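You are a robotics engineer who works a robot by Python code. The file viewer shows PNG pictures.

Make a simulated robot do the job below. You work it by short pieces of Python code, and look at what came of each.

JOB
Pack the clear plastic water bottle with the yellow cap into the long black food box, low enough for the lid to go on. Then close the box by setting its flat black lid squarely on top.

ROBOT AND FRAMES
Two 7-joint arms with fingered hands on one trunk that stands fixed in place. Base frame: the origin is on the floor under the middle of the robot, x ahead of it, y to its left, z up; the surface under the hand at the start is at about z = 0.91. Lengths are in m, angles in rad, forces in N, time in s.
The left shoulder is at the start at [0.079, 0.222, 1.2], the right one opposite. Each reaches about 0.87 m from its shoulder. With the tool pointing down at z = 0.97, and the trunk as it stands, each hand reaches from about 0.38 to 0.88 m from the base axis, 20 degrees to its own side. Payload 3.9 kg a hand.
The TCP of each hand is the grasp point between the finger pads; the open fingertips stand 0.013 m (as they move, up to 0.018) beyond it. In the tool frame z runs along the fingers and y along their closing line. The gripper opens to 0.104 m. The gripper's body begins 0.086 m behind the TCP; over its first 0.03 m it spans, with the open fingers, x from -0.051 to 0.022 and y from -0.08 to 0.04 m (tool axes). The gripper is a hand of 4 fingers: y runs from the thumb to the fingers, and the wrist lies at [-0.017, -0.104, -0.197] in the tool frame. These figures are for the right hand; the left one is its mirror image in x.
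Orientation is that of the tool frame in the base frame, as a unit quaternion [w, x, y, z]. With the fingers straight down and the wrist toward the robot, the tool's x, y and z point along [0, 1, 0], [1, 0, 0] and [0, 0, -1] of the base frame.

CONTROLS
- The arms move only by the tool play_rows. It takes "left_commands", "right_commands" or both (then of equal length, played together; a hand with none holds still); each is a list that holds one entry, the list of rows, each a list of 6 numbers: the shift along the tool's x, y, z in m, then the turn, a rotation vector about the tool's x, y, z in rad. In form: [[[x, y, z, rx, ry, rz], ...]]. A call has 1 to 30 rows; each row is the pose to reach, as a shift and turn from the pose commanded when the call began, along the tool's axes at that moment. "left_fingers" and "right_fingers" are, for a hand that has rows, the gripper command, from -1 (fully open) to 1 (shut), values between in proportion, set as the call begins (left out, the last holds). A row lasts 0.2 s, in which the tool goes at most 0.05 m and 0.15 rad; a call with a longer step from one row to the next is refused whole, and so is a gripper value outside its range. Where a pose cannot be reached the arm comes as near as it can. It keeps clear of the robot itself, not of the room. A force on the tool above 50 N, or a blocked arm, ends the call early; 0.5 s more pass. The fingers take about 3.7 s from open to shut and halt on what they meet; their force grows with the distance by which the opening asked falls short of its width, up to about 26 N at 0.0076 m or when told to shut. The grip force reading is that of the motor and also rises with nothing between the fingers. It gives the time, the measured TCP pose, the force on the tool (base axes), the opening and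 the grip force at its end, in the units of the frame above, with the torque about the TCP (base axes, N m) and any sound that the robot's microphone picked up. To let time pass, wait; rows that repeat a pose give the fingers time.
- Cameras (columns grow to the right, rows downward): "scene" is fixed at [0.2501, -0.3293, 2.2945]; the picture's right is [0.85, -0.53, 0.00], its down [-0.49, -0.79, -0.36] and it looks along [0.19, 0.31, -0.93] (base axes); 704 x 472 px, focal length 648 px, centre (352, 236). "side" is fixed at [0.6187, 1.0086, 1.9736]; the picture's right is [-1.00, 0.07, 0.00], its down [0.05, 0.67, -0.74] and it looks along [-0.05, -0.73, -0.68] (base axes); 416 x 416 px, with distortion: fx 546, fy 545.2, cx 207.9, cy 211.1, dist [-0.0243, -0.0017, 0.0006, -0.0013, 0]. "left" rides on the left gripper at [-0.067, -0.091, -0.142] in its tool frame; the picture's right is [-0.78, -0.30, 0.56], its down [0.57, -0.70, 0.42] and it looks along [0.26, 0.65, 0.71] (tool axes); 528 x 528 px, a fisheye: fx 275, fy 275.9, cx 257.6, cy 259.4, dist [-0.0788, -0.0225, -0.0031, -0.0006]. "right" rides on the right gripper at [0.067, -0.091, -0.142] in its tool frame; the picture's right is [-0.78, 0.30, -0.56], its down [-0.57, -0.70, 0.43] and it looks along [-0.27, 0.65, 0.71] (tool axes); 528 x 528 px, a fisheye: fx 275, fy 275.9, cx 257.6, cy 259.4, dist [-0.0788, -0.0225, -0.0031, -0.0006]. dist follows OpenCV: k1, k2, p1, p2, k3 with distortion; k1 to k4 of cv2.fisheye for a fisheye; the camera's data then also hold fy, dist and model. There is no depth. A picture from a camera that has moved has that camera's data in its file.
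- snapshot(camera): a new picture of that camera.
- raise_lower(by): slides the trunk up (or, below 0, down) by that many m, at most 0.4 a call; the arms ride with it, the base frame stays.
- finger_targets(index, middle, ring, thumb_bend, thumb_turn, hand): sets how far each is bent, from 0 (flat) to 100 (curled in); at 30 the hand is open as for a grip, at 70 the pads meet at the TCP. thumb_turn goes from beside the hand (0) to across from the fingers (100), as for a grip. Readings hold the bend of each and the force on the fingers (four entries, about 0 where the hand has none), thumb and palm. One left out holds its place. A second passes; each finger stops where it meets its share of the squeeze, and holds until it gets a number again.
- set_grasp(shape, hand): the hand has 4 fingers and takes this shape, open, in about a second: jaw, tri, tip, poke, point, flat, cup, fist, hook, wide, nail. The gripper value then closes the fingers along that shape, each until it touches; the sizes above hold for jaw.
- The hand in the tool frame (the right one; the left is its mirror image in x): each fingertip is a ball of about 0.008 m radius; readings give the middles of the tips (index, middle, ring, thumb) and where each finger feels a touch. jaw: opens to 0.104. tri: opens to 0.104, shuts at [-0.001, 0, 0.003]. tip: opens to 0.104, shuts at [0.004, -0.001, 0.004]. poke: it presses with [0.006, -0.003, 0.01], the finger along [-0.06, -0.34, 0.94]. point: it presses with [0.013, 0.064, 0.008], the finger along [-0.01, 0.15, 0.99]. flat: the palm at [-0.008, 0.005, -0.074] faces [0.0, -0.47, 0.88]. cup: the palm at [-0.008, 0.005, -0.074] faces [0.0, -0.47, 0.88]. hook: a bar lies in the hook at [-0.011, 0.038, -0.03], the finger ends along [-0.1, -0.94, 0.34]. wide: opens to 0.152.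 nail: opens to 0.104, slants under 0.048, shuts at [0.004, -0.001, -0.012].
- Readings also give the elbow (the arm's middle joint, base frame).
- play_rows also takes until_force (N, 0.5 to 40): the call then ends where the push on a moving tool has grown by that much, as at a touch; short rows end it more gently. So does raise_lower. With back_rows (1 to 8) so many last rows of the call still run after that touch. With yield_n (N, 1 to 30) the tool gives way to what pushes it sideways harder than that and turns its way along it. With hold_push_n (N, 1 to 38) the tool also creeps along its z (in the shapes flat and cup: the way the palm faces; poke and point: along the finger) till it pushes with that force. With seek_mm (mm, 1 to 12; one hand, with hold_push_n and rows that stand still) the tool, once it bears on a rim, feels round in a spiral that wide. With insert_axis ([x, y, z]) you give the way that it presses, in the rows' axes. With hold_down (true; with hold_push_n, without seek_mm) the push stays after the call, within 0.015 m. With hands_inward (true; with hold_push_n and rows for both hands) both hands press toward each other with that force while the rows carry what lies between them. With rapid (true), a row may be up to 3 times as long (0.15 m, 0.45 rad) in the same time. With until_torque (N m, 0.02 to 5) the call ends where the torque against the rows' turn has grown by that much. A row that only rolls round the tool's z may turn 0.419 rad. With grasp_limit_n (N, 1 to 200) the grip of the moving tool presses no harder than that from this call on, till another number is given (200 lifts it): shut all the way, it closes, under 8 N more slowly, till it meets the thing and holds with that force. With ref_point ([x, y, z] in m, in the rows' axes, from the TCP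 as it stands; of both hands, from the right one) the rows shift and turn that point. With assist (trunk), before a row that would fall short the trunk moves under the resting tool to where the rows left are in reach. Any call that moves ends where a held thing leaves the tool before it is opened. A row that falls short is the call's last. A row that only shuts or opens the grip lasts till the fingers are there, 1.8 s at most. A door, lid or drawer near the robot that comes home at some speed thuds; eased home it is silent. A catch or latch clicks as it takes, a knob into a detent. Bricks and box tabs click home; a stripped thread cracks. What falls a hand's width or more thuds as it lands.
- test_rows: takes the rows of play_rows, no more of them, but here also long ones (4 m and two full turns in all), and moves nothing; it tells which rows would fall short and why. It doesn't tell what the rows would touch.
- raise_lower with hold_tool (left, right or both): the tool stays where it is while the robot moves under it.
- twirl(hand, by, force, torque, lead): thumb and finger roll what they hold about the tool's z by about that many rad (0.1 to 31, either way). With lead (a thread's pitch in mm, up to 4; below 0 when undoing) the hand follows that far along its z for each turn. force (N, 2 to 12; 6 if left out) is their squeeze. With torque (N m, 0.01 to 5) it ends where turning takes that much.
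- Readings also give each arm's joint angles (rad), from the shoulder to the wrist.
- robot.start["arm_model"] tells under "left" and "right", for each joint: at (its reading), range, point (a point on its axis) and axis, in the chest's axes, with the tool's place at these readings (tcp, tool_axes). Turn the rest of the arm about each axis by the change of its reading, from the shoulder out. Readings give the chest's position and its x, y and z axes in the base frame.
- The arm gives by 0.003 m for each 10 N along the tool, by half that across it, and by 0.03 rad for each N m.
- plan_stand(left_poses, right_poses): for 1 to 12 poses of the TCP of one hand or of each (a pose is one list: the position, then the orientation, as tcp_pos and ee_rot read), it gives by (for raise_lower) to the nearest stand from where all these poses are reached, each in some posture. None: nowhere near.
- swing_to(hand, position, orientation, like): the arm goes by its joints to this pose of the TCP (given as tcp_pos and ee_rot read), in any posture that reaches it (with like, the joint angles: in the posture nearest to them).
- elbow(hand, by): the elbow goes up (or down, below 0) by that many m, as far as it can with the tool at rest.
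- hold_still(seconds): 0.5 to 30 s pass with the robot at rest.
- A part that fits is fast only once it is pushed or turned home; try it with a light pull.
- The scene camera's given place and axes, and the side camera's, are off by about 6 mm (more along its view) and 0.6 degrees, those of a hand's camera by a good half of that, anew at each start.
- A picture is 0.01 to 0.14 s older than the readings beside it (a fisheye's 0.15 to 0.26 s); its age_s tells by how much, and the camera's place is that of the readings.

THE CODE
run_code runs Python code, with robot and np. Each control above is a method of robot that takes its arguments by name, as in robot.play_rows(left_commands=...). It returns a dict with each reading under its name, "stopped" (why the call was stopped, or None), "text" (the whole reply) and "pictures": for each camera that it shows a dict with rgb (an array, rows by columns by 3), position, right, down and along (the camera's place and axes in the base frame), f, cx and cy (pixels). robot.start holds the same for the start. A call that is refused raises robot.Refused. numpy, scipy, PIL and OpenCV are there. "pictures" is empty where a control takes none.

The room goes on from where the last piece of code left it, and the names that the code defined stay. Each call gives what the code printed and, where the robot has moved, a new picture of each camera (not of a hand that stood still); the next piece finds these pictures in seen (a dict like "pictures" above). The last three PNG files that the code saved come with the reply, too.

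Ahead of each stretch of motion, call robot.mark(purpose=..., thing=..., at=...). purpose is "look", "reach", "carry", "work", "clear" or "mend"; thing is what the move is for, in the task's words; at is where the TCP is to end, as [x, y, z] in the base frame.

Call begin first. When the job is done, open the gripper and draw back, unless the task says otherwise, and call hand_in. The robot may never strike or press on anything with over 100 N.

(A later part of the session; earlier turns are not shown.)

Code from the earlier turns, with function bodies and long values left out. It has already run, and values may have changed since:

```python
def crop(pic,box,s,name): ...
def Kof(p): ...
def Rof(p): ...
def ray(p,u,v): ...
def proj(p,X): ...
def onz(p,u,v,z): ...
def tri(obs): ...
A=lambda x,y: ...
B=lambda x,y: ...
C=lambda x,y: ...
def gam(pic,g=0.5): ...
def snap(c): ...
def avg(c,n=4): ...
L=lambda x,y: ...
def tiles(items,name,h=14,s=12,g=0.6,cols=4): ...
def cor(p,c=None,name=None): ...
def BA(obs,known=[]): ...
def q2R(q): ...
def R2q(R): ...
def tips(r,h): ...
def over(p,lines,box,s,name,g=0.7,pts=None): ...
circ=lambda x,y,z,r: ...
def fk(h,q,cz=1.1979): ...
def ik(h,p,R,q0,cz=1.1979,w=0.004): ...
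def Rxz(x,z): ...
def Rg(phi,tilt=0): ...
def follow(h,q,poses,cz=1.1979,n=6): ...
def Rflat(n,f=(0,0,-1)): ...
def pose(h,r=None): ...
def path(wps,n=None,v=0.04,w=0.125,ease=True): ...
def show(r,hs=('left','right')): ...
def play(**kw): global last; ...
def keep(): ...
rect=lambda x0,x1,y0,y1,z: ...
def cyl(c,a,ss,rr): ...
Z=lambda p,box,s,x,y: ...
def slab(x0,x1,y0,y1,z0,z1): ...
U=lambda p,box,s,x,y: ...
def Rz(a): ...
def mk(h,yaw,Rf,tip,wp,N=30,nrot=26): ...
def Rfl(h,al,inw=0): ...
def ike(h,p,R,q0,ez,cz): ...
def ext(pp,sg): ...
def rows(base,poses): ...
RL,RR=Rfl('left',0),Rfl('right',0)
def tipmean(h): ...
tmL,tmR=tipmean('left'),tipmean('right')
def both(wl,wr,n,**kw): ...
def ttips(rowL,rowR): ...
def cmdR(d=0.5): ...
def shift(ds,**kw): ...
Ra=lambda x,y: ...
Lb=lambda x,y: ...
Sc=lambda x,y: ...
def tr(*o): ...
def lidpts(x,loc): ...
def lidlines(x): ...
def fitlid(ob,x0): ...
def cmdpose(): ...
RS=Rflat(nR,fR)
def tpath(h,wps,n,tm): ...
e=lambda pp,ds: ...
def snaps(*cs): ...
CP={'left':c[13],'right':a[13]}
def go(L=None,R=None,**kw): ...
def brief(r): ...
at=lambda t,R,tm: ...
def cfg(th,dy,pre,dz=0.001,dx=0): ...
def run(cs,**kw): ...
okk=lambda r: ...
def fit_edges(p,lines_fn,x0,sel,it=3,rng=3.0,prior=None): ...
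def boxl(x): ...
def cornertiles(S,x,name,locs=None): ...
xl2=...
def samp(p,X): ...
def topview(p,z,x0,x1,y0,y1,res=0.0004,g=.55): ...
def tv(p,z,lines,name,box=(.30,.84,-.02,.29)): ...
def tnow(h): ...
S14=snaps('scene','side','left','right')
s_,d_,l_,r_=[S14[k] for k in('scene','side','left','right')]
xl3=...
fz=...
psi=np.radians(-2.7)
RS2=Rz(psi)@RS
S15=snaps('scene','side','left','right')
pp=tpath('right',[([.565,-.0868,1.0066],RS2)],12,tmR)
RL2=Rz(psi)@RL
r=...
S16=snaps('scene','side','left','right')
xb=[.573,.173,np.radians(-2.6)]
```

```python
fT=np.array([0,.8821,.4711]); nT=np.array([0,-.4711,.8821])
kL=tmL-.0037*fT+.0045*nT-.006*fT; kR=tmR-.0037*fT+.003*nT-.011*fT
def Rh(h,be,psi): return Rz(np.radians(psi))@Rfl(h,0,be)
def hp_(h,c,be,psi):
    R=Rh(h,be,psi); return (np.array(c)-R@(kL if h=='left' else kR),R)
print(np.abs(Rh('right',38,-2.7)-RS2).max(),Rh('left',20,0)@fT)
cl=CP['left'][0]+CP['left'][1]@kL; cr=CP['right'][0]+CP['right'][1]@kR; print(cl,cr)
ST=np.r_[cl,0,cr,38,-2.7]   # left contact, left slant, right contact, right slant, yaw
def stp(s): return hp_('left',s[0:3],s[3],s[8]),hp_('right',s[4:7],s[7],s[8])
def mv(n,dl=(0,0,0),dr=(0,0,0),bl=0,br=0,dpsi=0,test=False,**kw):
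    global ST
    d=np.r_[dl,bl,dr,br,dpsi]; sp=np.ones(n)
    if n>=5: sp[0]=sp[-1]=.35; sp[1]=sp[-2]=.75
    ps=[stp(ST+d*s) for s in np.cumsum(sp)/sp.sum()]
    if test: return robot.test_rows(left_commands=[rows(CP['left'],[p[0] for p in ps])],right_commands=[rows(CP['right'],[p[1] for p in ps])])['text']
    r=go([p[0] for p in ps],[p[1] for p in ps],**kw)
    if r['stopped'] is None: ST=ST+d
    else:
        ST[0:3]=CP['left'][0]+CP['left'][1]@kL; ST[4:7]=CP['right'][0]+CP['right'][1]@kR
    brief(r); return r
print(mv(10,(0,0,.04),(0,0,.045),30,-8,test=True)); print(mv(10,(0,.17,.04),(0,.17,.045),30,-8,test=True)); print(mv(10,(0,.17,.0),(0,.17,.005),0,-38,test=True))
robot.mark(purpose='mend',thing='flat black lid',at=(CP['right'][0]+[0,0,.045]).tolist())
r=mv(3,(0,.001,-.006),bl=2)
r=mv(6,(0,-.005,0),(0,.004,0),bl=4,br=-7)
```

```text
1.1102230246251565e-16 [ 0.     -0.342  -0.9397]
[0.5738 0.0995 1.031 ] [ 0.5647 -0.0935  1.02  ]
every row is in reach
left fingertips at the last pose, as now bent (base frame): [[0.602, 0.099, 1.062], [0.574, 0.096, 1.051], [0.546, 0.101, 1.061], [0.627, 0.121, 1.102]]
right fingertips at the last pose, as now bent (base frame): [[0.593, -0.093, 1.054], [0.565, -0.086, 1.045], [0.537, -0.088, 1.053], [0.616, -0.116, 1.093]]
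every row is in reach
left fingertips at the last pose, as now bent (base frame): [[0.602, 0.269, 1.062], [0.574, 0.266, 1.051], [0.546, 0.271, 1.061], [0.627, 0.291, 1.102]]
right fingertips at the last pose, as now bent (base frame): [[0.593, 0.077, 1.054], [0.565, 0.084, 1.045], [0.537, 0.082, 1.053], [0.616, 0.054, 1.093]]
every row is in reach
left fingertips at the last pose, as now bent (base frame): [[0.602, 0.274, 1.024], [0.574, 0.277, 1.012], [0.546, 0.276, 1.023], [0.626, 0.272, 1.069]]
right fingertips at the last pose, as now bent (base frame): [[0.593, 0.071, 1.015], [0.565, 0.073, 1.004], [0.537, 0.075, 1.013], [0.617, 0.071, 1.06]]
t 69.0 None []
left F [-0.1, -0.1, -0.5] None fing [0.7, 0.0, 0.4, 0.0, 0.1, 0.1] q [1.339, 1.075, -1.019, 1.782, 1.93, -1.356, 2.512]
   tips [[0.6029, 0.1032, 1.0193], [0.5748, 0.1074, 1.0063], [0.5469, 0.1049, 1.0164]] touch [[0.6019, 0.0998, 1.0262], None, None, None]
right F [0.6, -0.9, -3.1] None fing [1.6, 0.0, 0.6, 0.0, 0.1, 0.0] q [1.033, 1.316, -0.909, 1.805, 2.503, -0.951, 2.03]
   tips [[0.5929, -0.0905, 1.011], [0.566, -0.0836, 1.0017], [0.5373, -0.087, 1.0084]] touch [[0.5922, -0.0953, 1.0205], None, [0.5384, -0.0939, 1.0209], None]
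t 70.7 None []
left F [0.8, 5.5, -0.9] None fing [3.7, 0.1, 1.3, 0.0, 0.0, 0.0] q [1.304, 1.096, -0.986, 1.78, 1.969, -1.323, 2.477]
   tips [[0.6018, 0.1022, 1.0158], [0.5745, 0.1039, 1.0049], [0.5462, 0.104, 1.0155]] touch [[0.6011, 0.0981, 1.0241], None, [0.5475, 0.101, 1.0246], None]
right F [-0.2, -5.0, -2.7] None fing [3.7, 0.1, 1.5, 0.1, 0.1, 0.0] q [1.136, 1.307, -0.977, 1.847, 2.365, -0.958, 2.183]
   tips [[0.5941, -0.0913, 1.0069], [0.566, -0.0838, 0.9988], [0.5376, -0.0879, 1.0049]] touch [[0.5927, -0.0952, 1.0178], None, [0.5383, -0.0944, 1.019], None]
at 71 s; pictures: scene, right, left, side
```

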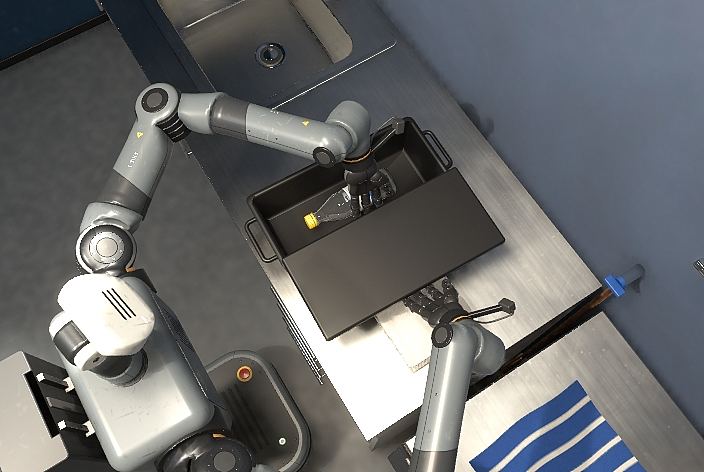

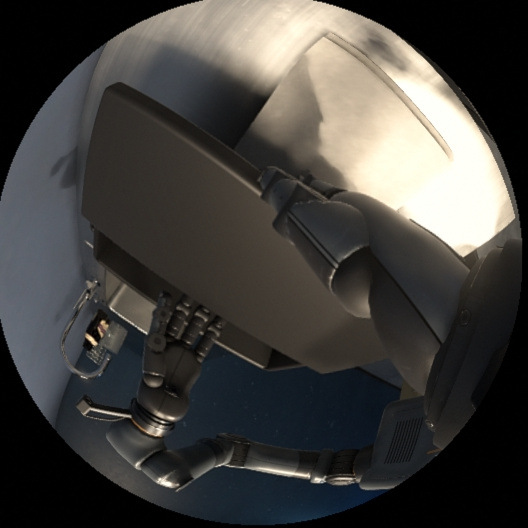

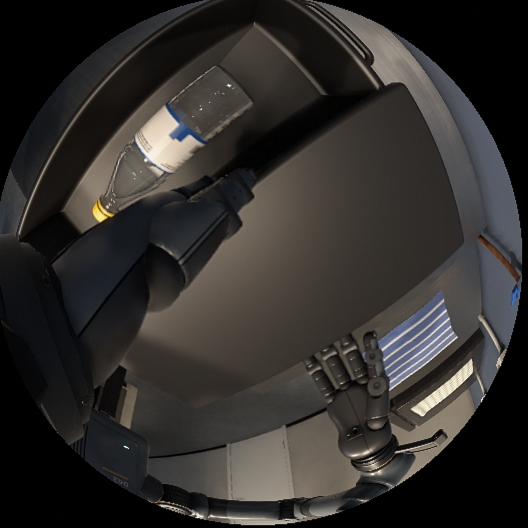

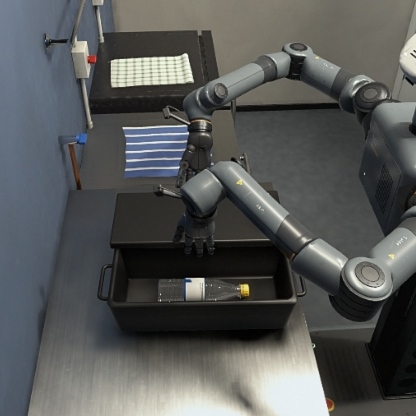

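```python
r=mv(10,(0,-.001,.024),(0,.002,.028),bl=3)
held=lambda r:r['stopped'] is None and all(sum(r[h+'_finger forces'][:3])>3 for h in('left','right')) and r['left_ft_force'][2]+r['right_ft_force'][2]<-3.0
if held(r): r=mv(10,(0,0,.018),(0,0,.019),bl=19)
S17=snaps('scene','side','left','right')
xl4=np.r_[.572,.003,1.0765,np.radians([0,0,-2.4])]; cornertiles(S17,xl4,'a.png'); print(ST)
```

```text
t 73.2 None []
left F [1.5, 6.8, -2.1] None fing [5.1, 0.2, 2.3, 0.1, 0.1, 0.0] q [1.318, 1.119, -0.958, 1.765, 2.028, -1.328, 2.459]
   tips [[0.6039, 0.1006, 1.0417], [0.5759, 0.1035, 1.0293], [0.5475, 0.1036, 1.0396]] touch [[0.6026, 0.0997, 1.05], None, [0.5471, 0.1021, 1.048], None]
right F [0.2, -7.8, -1.4] None fing [3.6, 0.0, 4.2, 0.1, 0.0, 0.0] q [1.176, 1.319, -0.955, 1.845, 2.372, -0.997, 2.232]
   tips [[0.5923, -0.0907, 1.0379], [0.5658, -0.0848, 1.0281], [0.5374, -0.0878, 1.0359]] touch [[0.5918, -0.0972, 1.0495], None, [0.5381, -0.0946, 1.0492], None]
t 75.8 None []
left F [0.5, 6.6, -2.0] None fing [3.1, 0.0, 2.1, 0.0, 0.0, 0.0] q [1.133, 1.201, -0.784, 1.721, 2.278, -1.232, 2.25]
   tips [[0.6022, 0.0972, 1.0595], [0.5759, 0.098, 1.0453], [0.548, 0.1013, 1.0568]] touch [[0.603, 0.0999, 1.0693], None, [0.5484, 0.1028, 1.0676], None]
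right F [-0.9, -4.7, -2.3] None fing [3.6, 0.0, 2.7, 0.0, 0.1, 0.1] q [1.197, 1.321, -0.935, 1.84, 2.382, -1.019, 2.251]
   tips [[0.5936, -0.0879, 1.0545], [0.5665, -0.0823, 1.0451], [0.5381, -0.0854, 1.0527]] touch [[0.5925, -0.0952, 1.0679], None, [0.5383, -0.0923, 1.0649], None]
[ 0.5738  0.0945  1.067  28.      0.5647 -0.0875  1.067  31.     -2.7   ]
at 76 s; pictures: scene, right, left, side, a.png
```

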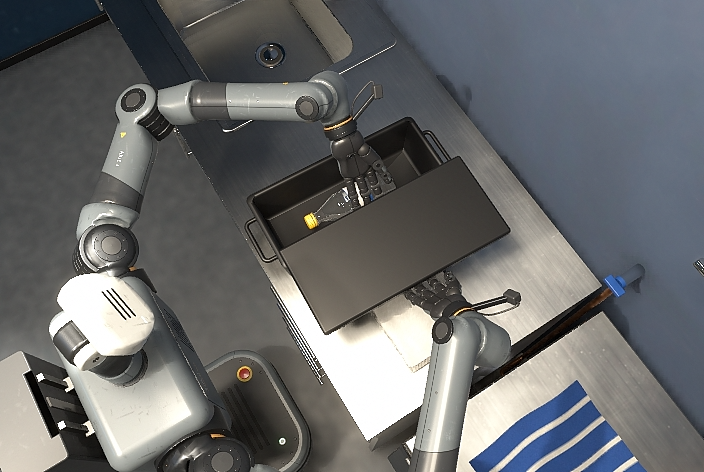

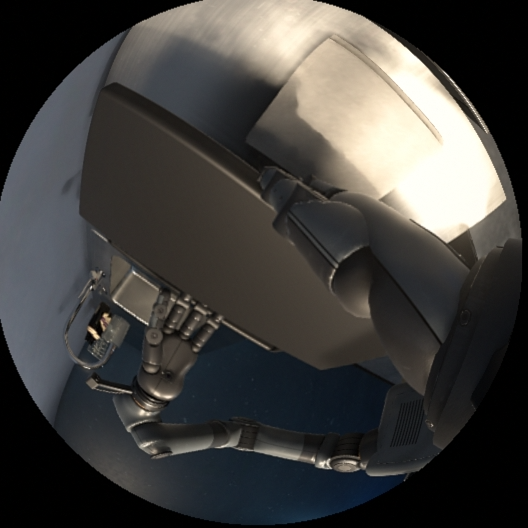

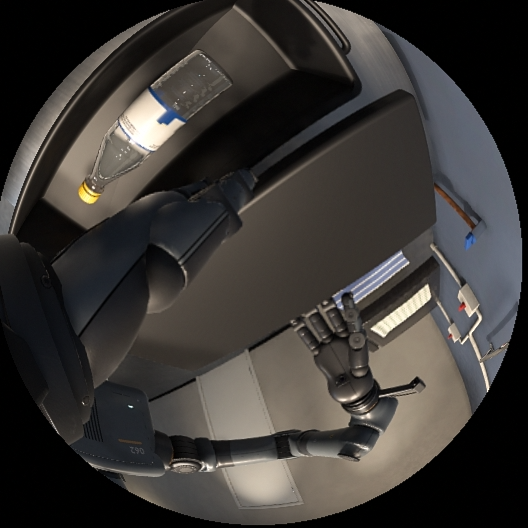

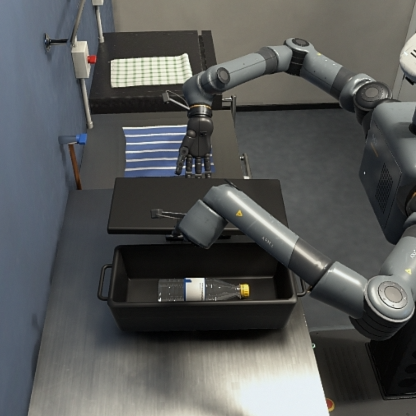

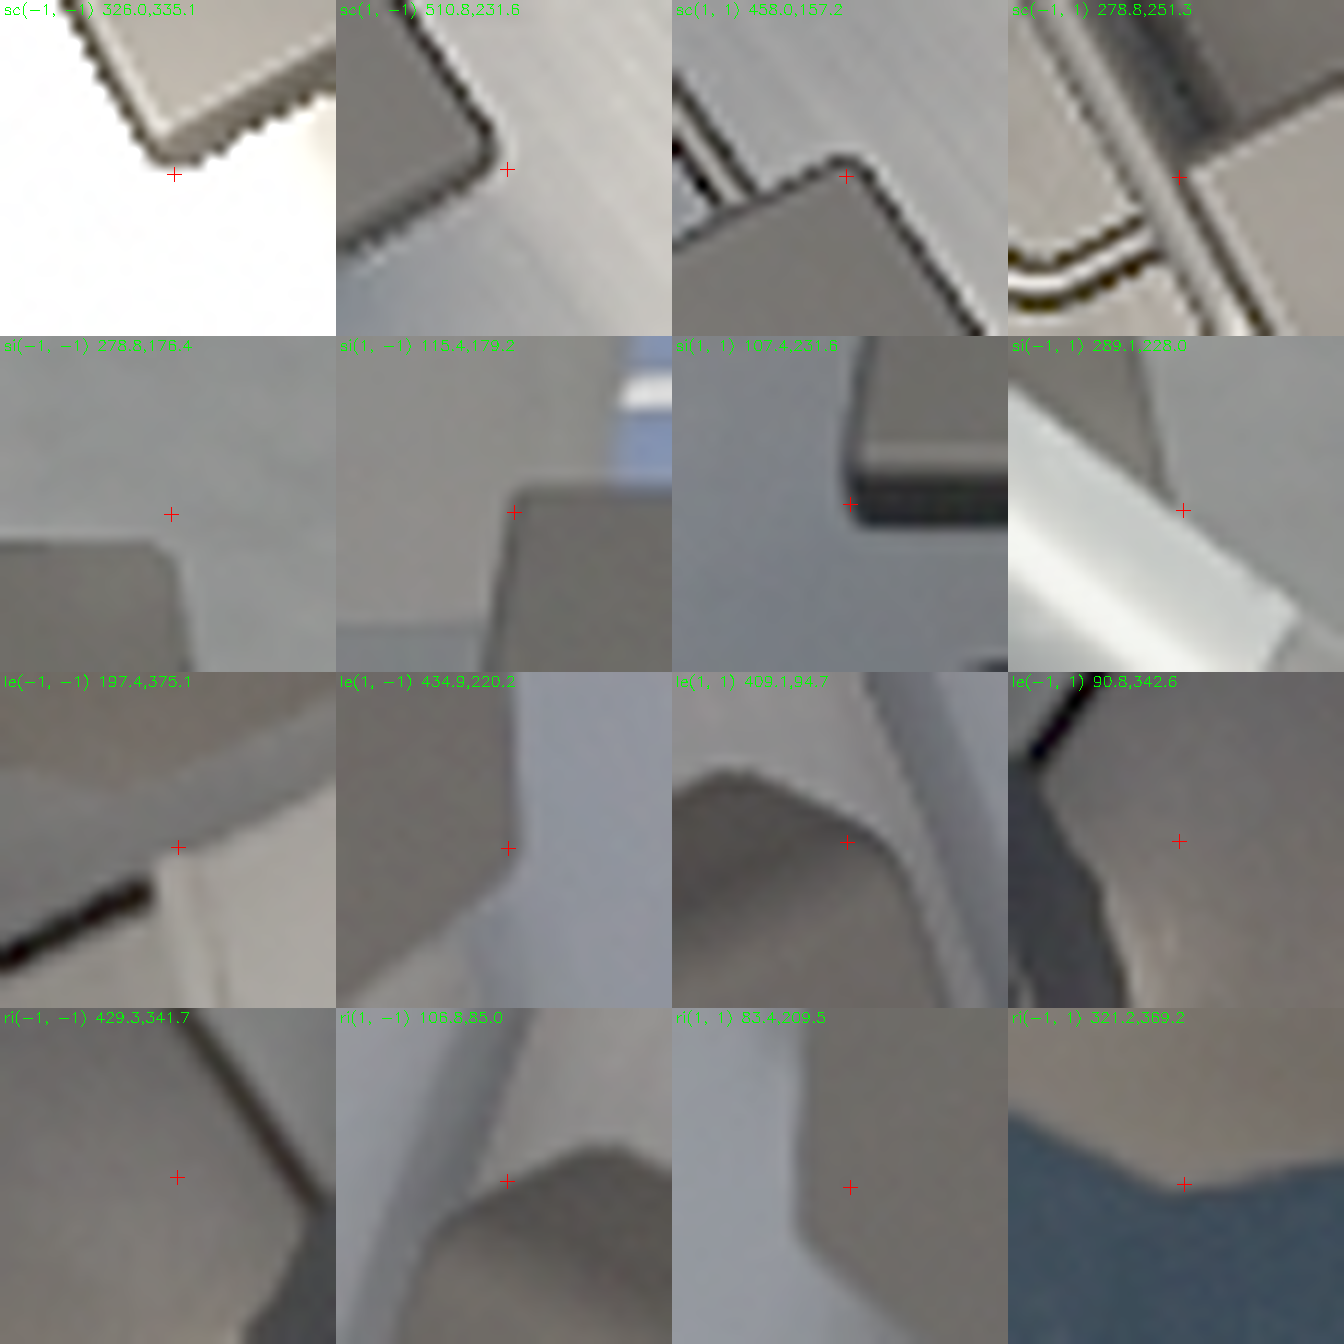

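```python
s_,d_,l_,r_=[S17[k] for k in('scene','side','left','right')]
xl4=fitlid([((-1,-1,1),[(s_,324.5,333.3),(d_,279,180.6),(l_,192.5,371.5)]),((1,-1,1),[(s_,510.3,230),(d_,115.2,177.3),(l_,435.8,223.5)]),((1,1,1),[(s_,458.1,155.2),(d_,106.8,228.3),(r_,78.8,214),(l_,412.5,94.7)]),((-1,1,1),[(s_,278.4,250.7),(r_,320.2,370.3)])],xl4)
robot.mark(purpose='carry',thing='flat black lid',at=(CP['right'][0]+[0,.17,0]).tolist())
r=mv(18,(0,.085,.004),(0,.085,.004))
if held(r): r=mv(18,(0,.084,0),(0,.084,0))
S18=snaps('scene','side','left','right')
xl5=xl4+[0,.169,.004,0,0,0]; cornertiles(S18,xl5,'a.png'); print(ST)
```

```text
[0.5712 0.007  1.0776] [ 0.7641 -1.4245 -2.8127] 2.058025768360949
t 79.9 None []
left F [-0.9, 6.4, -1.9] None fing [2.3, 1.1, 3.4, 0.1, 0.0, 0.0] q [1.063, 1.318, -0.728, 1.623, 2.388, -1.372, 2.084]
   tips [[0.6025, 0.1837, 1.0625], [0.5739, 0.1805, 1.0517], [0.5471, 0.1866, 1.0594]] touch [[0.6026, 0.1884, 1.0759], [0.5749, 0.1901, 1.0738], [0.548, 0.1917, 1.0721], None]
right F [0.4, -7.2, -2.3] None fing [6.3, 0.1, 0.5, 0.1, 0.1, 0.1] q [1.314, 1.166, -1.025, 1.868, 2.246, -0.894, 2.438]
   tips [[0.5924, -0.003, 1.0603], [0.5659, 0.0007, 1.0501], [0.5373, -0.0024, 1.0573]] touch [[0.5917, -0.0075, 1.0757], None, None, None]
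t 84.0 None []
left F [1.0, 5.2, -1.4] None fing [3.8, 0.0, 1.2, 0.1, 0.0, 0.0] q [1.007, 1.381, -0.677, 1.464, 2.436, -1.538, 1.939]
   tips [[0.6009, 0.2662, 1.0602], [0.5733, 0.2625, 1.0514], [0.5449, 0.2688, 1.06]] touch [[0.6004, 0.2729, 1.0738], None, [0.5466, 0.2742, 1.073], None]
right F [0.1, -4.9, -1.3] None fing [3.1, 0.0, 2.3, 0.0, 0.1, 0.1] q [1.431, 0.967, -1.129, 1.815, 2.117, -0.789, 2.599]
   tips [[0.5926, 0.0793, 1.0559], [0.5657, 0.0875, 1.0484], [0.5371, 0.0834, 1.0566]] touch [[0.5924, 0.0766, 1.0693], None, [0.5379, 0.0773, 1.0701], None]
[ 0.5738  0.2635  1.071  28.      0.5647  0.0815  1.071  31.     -2.7   ]
at 84 s; pictures: scene, right, left, side, a.png
```

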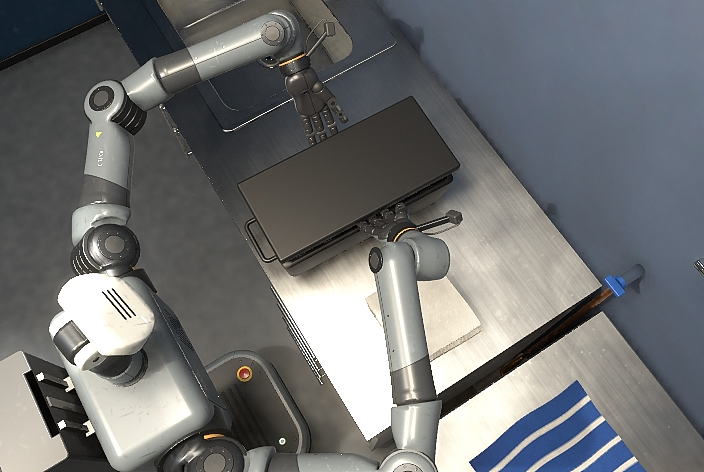

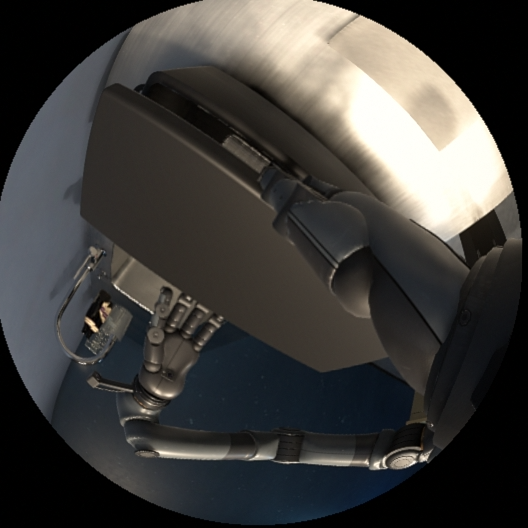

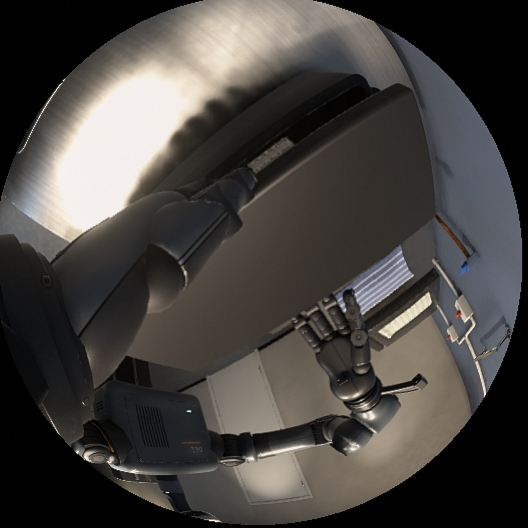

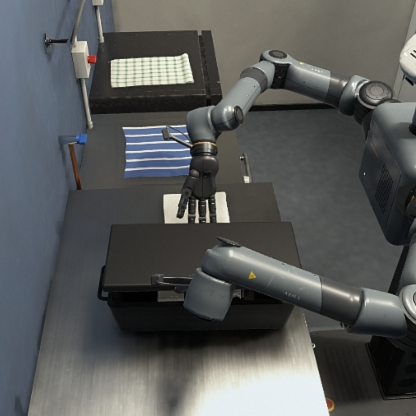

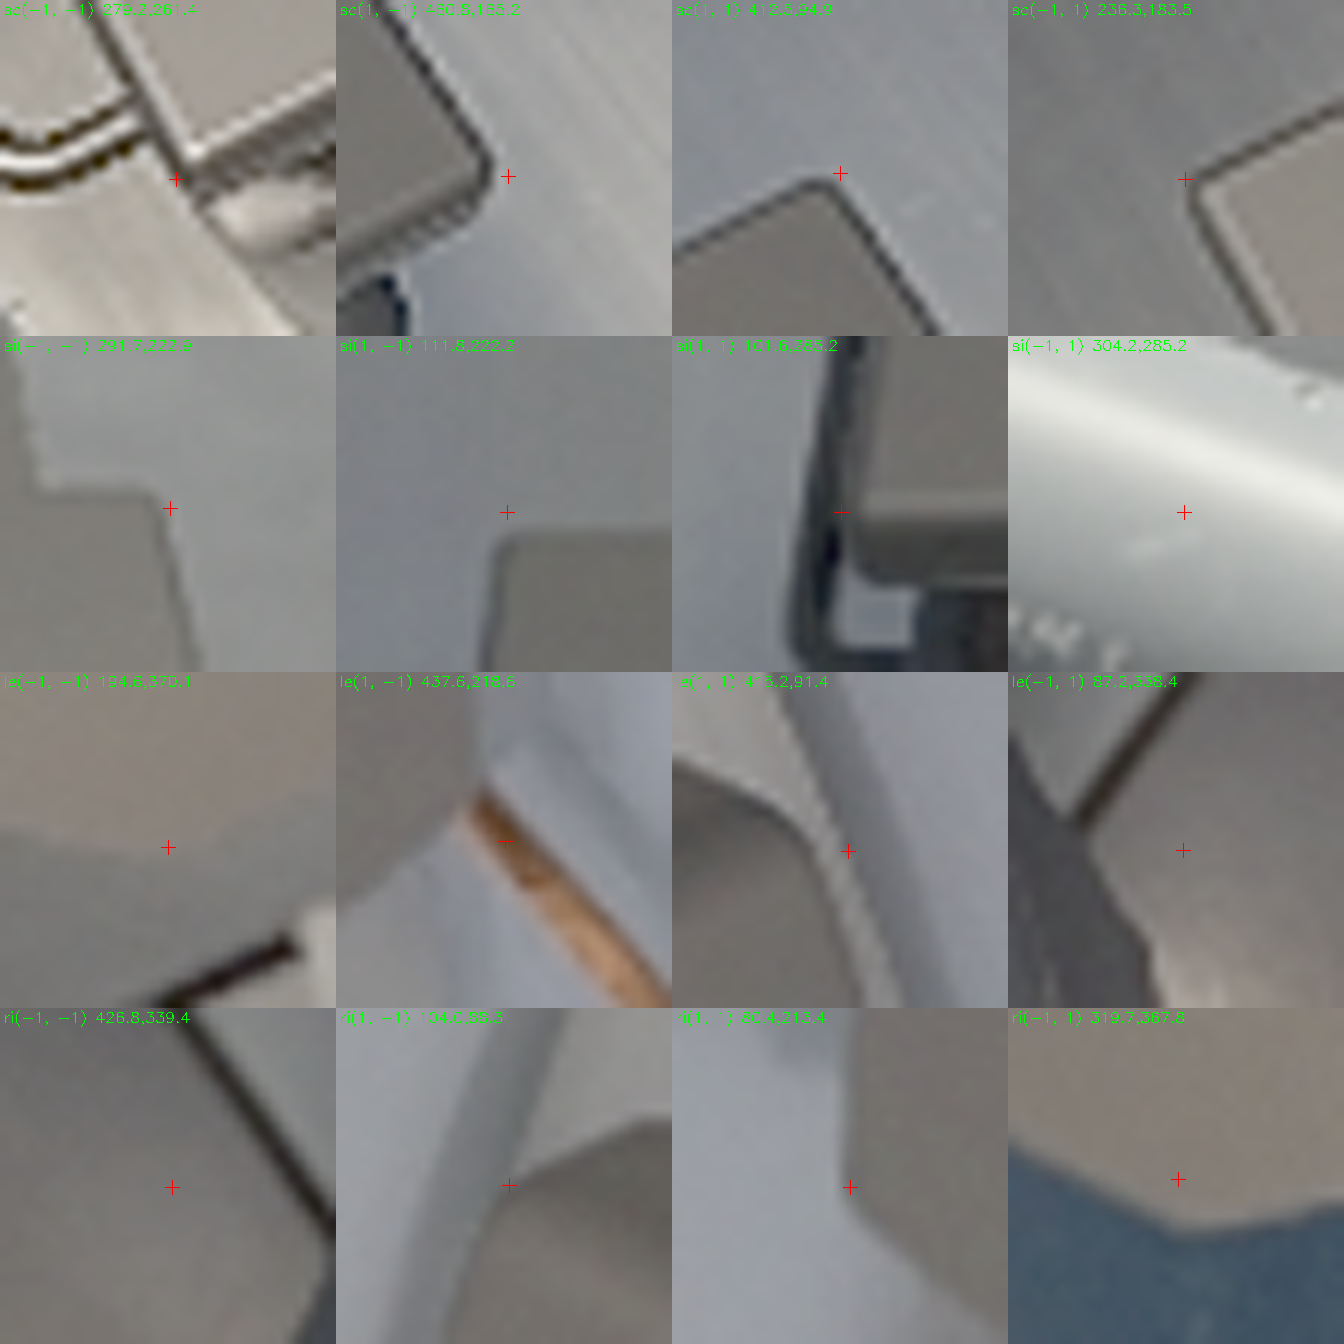

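```python
s_,d_,l_,r_=[S18[k] for k in('scene','side','left','right')]
LL=.421
xl5=fitlid([((-1,-1,1),[(s_,279.8,260.6),(d_,290.4,221.4),(l_,195,371.3)]),((1,-1,1),[(s_,459.8,162.7),(d_,111,224),(l_,435.3,214.5)]),((1,1,1),[(s_,411.3,95),(d_,102,285.5),(r_,79.7,214.5),(l_,411,89.3)]),((-1,1,1),[(s_,236.2,184),(r_,320.5,372.8)])],xl5)
xb=[.573,.1742,np.radians(-2.35)]
tv(S17['scene'],1.021,boxl(xb),'a.png',(.30,.84,.03,.30)); tv(S17['side'],1.021,boxl(xb),'b.png',(.30,.84,.03,.30)); tv(S18['scene'],xl5[2]+.007,[lidlines(xl5)[0]]+boxl(xb),'c.png',(.30,.84,.03,.30))
```

```text
[0.571 0.177 1.083] [ 1.9248 -0.4169 -2.1269] 2.1728012905480796
at 84 s; pictures: a.png, b.png, c.png
```

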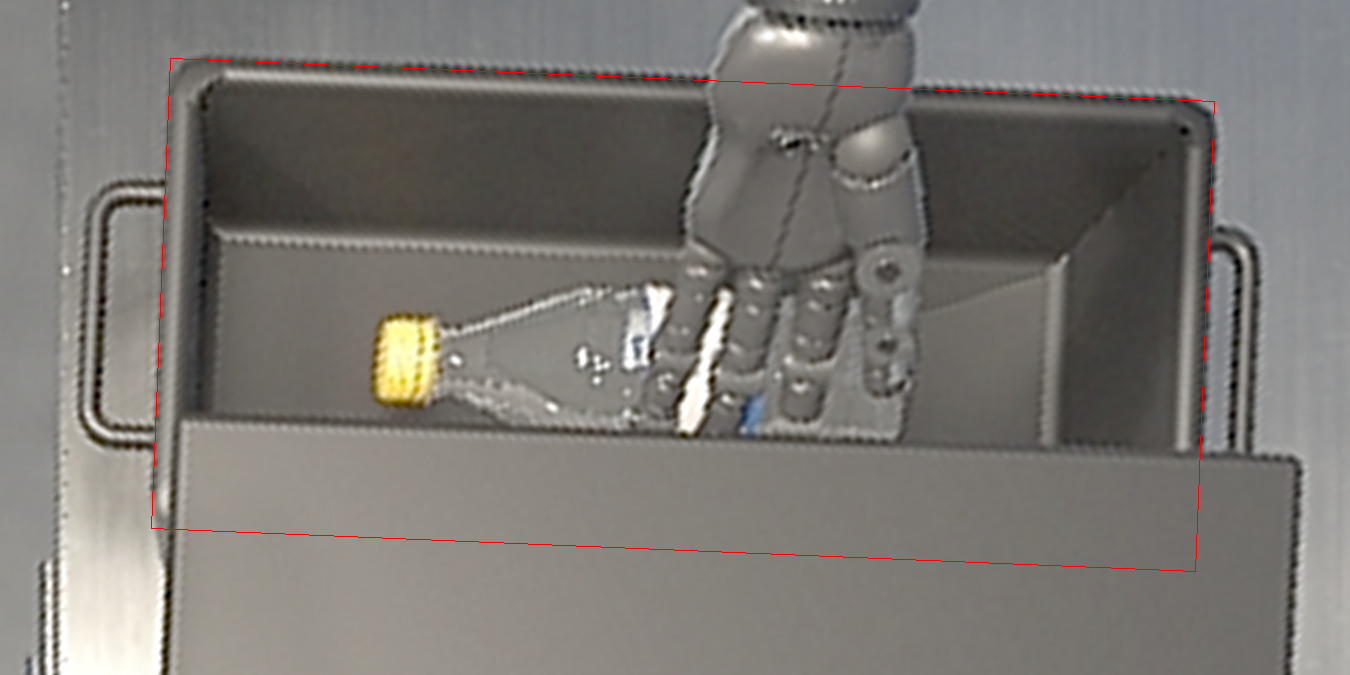

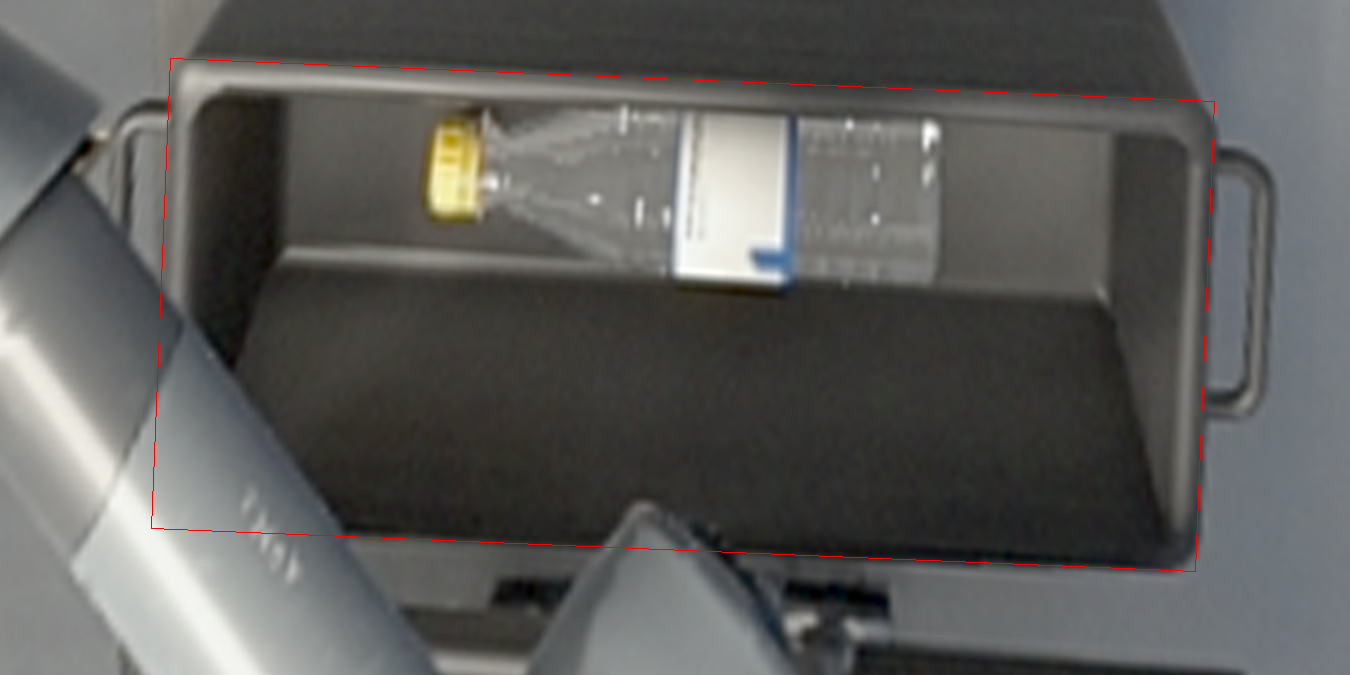

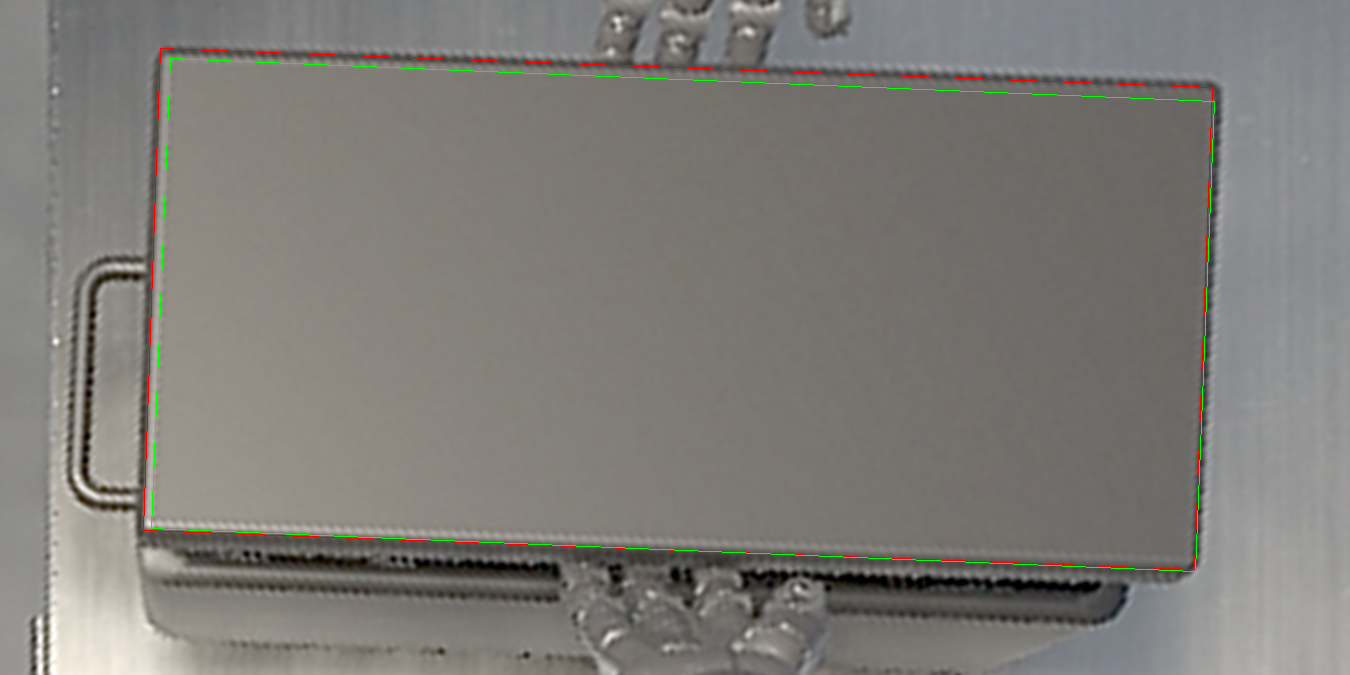

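```python
robot.mark(purpose='carry',thing='flat black lid',at=hp_('right',[.5665,.081,1.026],0,-2.7)[0].tolist())
r=mv(14,(.0018,-.003,-.011),(.0012,-.001,-.007),bl=-24,br=-27)
S19=snaps('scene','side','left','right')
xl6=np.r_[.573,.1742,1.072,np.radians([0,0,-2.35])]; cornertiles(S19,xl6,'a.png'); print(ST)
```

```text
t 87.3 None []
left F [0.6, 7.7, -2.6] None fing [5.1, 0.0, 2.6, 0.0, 0.0, 0.0] q [1.194, 1.351, -0.834, 1.667, 2.091, -1.555, 2.18]
   tips [[0.6033, 0.269, 1.0522], [0.5751, 0.2694, 1.0406], [0.5467, 0.2706, 1.0512]] touch [[0.6013, 0.2697, 1.0667], None, [0.5471, 0.2707, 1.065], None]
right F [-0.9, -7.8, -3.0] None fing [5.4, 0.0, 2.7, 0.0, 0.0, 0.0] q [1.728, 0.724, -1.306, 1.595, 1.977, -1.145, 2.829]
   tips [[0.5961, 0.0715, 1.0541], [0.5681, 0.075, 1.0431], [0.5398, 0.0755, 1.0529]] touch [[0.5944, 0.0749, 1.0688], None, [0.5406, 0.0769, 1.0659], None]
[ 0.5756  0.2605  1.06    4.      0.5659  0.0805  1.064   4.     -2.7   ]
at 88 s; pictures: scene, right, left, side, a.png
```

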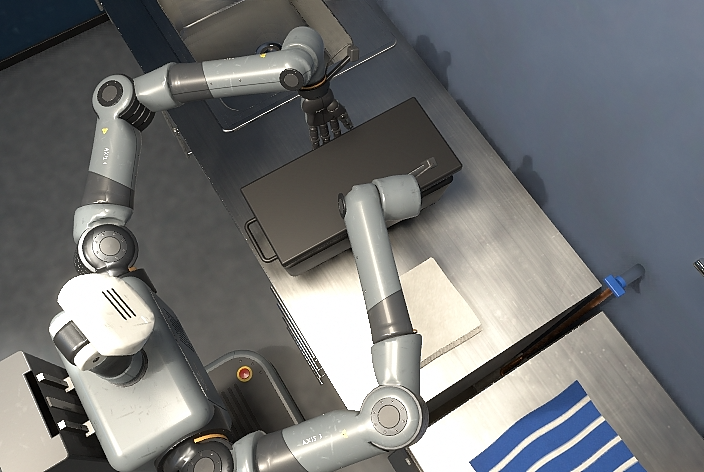

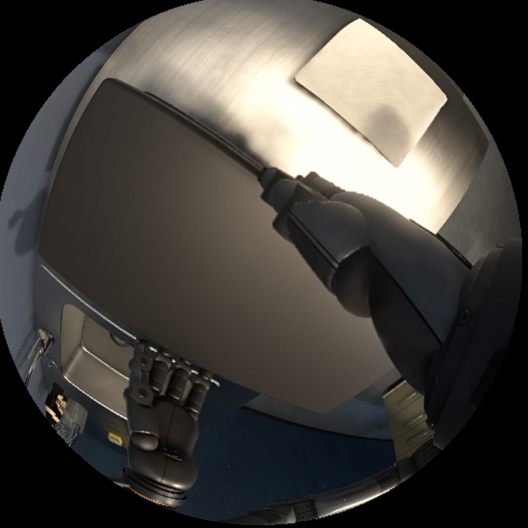

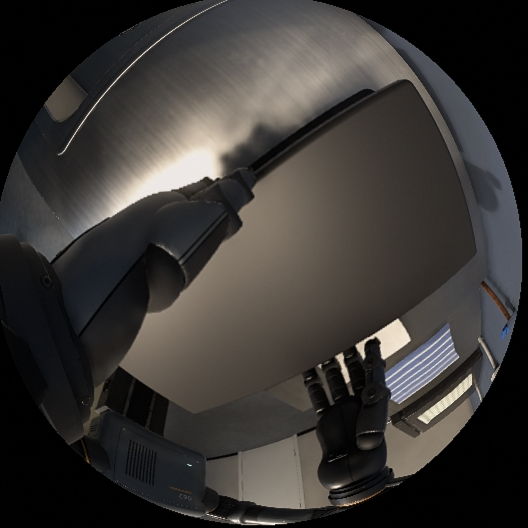

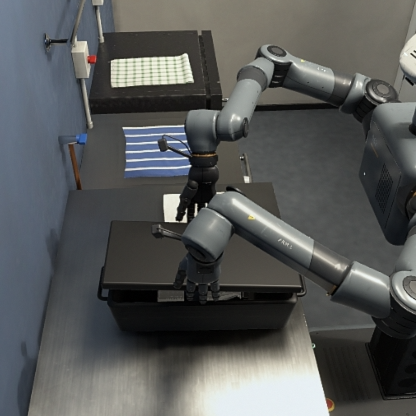

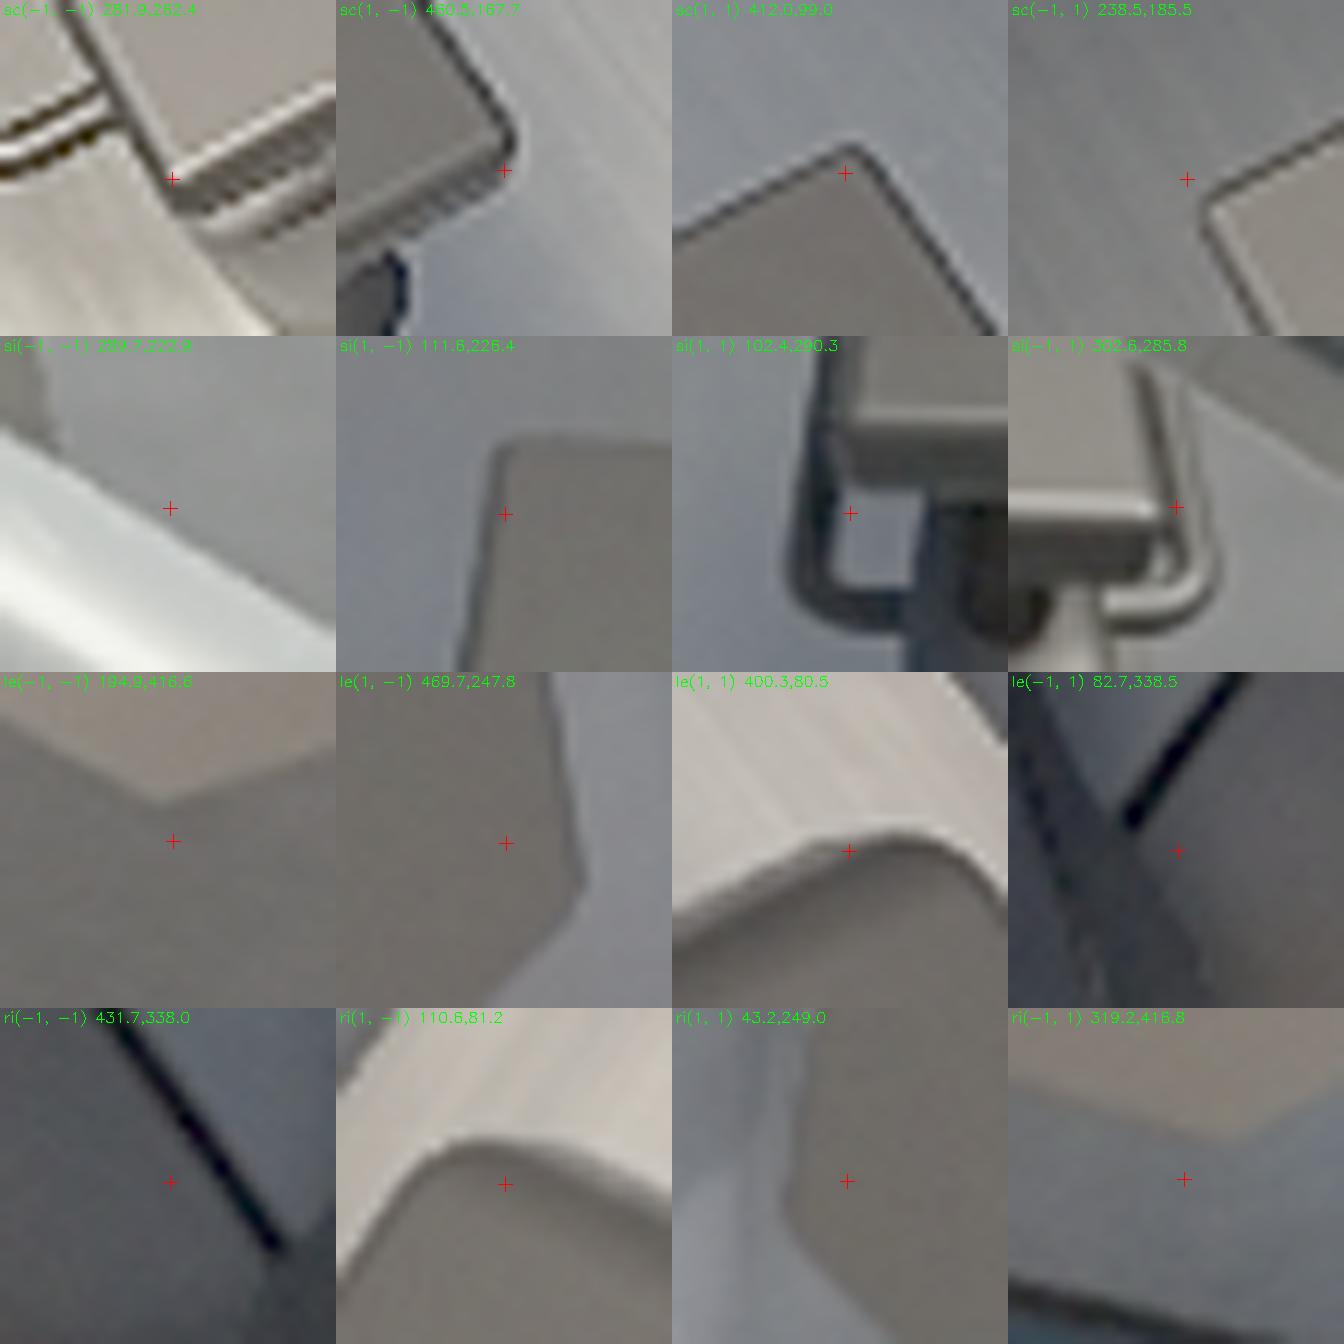

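```python
s_,d_,l_,r_=[S19[k] for k in('scene','side','left','right')]
xl6=fitlid([((-1,-1,1),[(s_,281.8,263.3),(l_,194,413.6)]),((1,-1,1),[(s_,461.8,165.6),(d_,111,220),(l_,476.7,251.8),(r_,105.5,78)]),((1,1,1),[(s_,412.6,96.2),(d_,101.5,282.7),(r_,37.5,251.8),(l_,407.5,79.5)]),((-1,1,1),[(s_,239.5,188),(d_,301.3,286.3),(r_,322.8,414))])],xl6)
ex,ey=np.clip([.573-xl6[0],.1742-xl6[1]],-.003,.003); print(ex,ey)
print(mv(10,(ex,ey,-.014),(ex,ey,-.016),bl=-9,br=-9,test=True))
r=mv(10,(ex,ey,-.014),(ex,ey,-.016),bl=-9,br=-9,until_force=7); print(ST)
```

```text
Traceback (most recent call last):
  File "code48", line 3
    xl6=fitlid([((-1,-1,1),[(s_,281.8,263.3),(l_,194,413.6)]),((1,-1,1),[(s_,461.8,165.6),(d_,111,220),(l_,476.7,251.8),(r_,105.5,78)]),((1,1,1),[(s_,412.6,96.2),(d_,101.5,282.7),(r_,37.5,251.8),(l_,407.5,79.5)]),((-1,1,1),[(s_,239.5,188),(d_,301.3,286.3),(r_,322.8,414))])],xl6)
                                                                                                                                                                                                                                                                              ^
SyntaxError: closing parenthesis ')' does not match opening parenthesis '['
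at 88 s; pictures: none, as the robot has not moved
```

```python
s_,d_,l_,r_=[S19[k] for k in('scene','side','left','right')]
xl6=fitlid([((-1,-1,1),[(s_,281.8,263.3),(l_,194,413.6)]),
 ((1,-1,1),[(s_,461.8,165.6),(d_,111,220),(l_,476.7,251.8),(r_,105.5,78)]),
 ((1,1,1),[(s_,412.6,96.2),(d_,101.5,282.7),(r_,37.5,251.8),(l_,407.5,79.5)]),
 ((-1,1,1),[(s_,239.5,188),(d_,301.3,286.3),(r_,322.8,414)])],xl6)
ex,ey=np.clip([.573-xl6[0],.1742-xl6[1]],-.003,.003); print(ex,ey)
t=mv(10,(ex,ey,-.014),(ex,ey,-.016),bl=-9,br=-9,test=True); print(t)
if t.startswith('every'):
    r=mv(10,(ex,ey,-.014),(ex,ey,-.016),bl=-9,br=-9,until_force=7); print(ST)
```

```text
[0.5733 0.1724 1.0758] [ 0.1327 -2.3452 -2.2926] 3.0565547472992307
-0.0002969207890738401 0.001833895630728416
every row is in reach
left fingertips at the last pose, as now bent (base frame): [[0.603, 0.265, 1.04], [0.576, 0.269, 1.028], [0.548, 0.269, 1.038], [0.628, 0.261, 1.084]]
right fingertips at the last pose, as now bent (base frame): [[0.592, 0.076, 1.039], [0.565, 0.076, 1.027], [0.537, 0.074, 1.036], [0.618, 0.079, 1.083]]
t 90.2 None []
left F [1.8, 9.1, -0.3] None fing [5.4, 1.3, 3.3, 0.0, 0.1, 0.1] q [1.23, 1.312, -0.895, 1.726, 1.953, -1.578, 2.262]
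   tips [[0.6043, 0.2734, 1.0388], [0.5763, 0.2733, 1.0282], [0.5481, 0.2755, 1.0371]] touch [[0.6035, 0.2704, 1.055], [0.5761, 0.2685, 1.0246], [0.5492, 0.2729, 1.0527], None]
right F [0.8, -9.0, -3.1] None fing [4.4, 0.3, 4.5, 0.0, 0.0, 0.1] q [1.791, 0.606, -1.382, 1.496, 1.963, -1.232, 2.843]
   tips [[0.5954, 0.0711, 1.0365], [0.5671, 0.0721, 1.0256], [0.5391, 0.0744, 1.0352]] touch [[0.5946, 0.0739, 1.0521], [0.5674, 0.0788, 1.0238], [0.5403, 0.0765, 1.0473], None]
[ 0.5753  0.2623  1.046  -5.      0.5656  0.0824  1.048  -5.     -2.7   ]
at 90 s; pictures: scene, right, left, side
```

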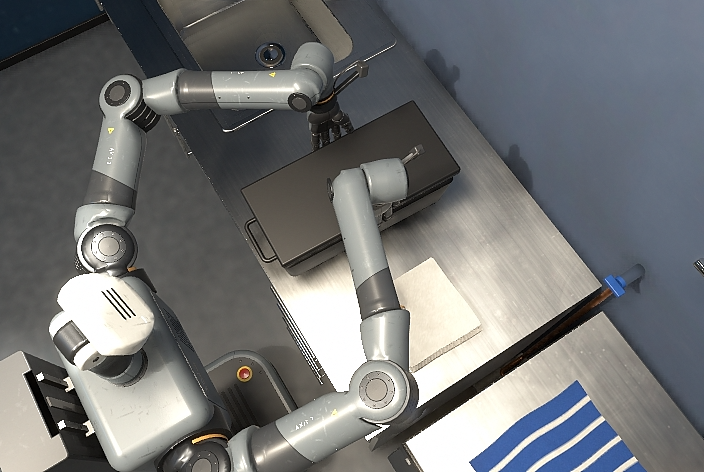

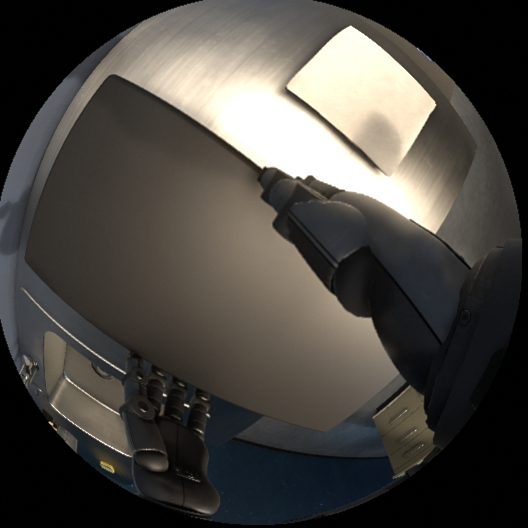

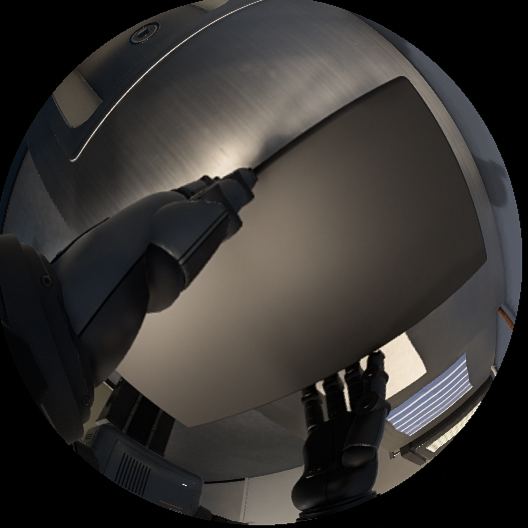

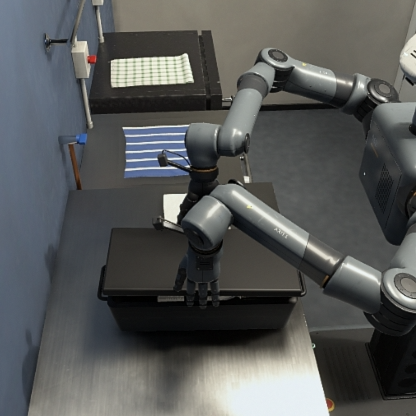

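```python
r=mv(14,(0,.002,-.025),(0,-.0015,-.023),bl=-1,br=-1,until_force=8); print(ST)
S20=snaps('scene','side','left','right')
xl7=np.r_[.573,.1742,1.0355,np.radians([0,0,-2.35])]; cornertiles(S20,xl7,'a.png')
over(S20['side'],lidlines(xl7),(90,215,320,345),5.5,'b.png',g=.45)
```

```text
t 93.6 None []
left F [1.2, 6.6, -1.7] None fing [4.7, 1.1, 0.9, 0.0, 0.0, 0.0] q [1.189, 1.309, -0.911, 1.749, 1.918, -1.536, 2.25]
   tips [[0.6056, 0.2747, 1.0142], [0.5775, 0.2753, 1.0039], [0.5494, 0.2769, 1.0131]] touch [[0.6043, 0.2712, 1.031], [0.5774, 0.2721, 1.0257], [0.5501, 0.2741, 1.0257], None]
right F [-1.5, -7.4, -1.9] None fing [4.4, 0.1, 3.3, 0.1, 0.1, 0.0] q [1.766, 0.59, -1.407, 1.504, 1.934, -1.21, 2.859]
   tips [[0.5931, 0.0703, 1.0156], [0.5654, 0.0704, 1.0045], [0.5375, 0.073, 1.0142]] touch [[0.5921, 0.0739, 1.0253], None, [0.5385, 0.0765, 1.03], None]
[ 0.5753  0.2643  1.021  -6.      0.5656  0.0809  1.025  -6.     -2.7   ]
at 94 s; pictures: scene, right, left, side, a.png, b.png
```

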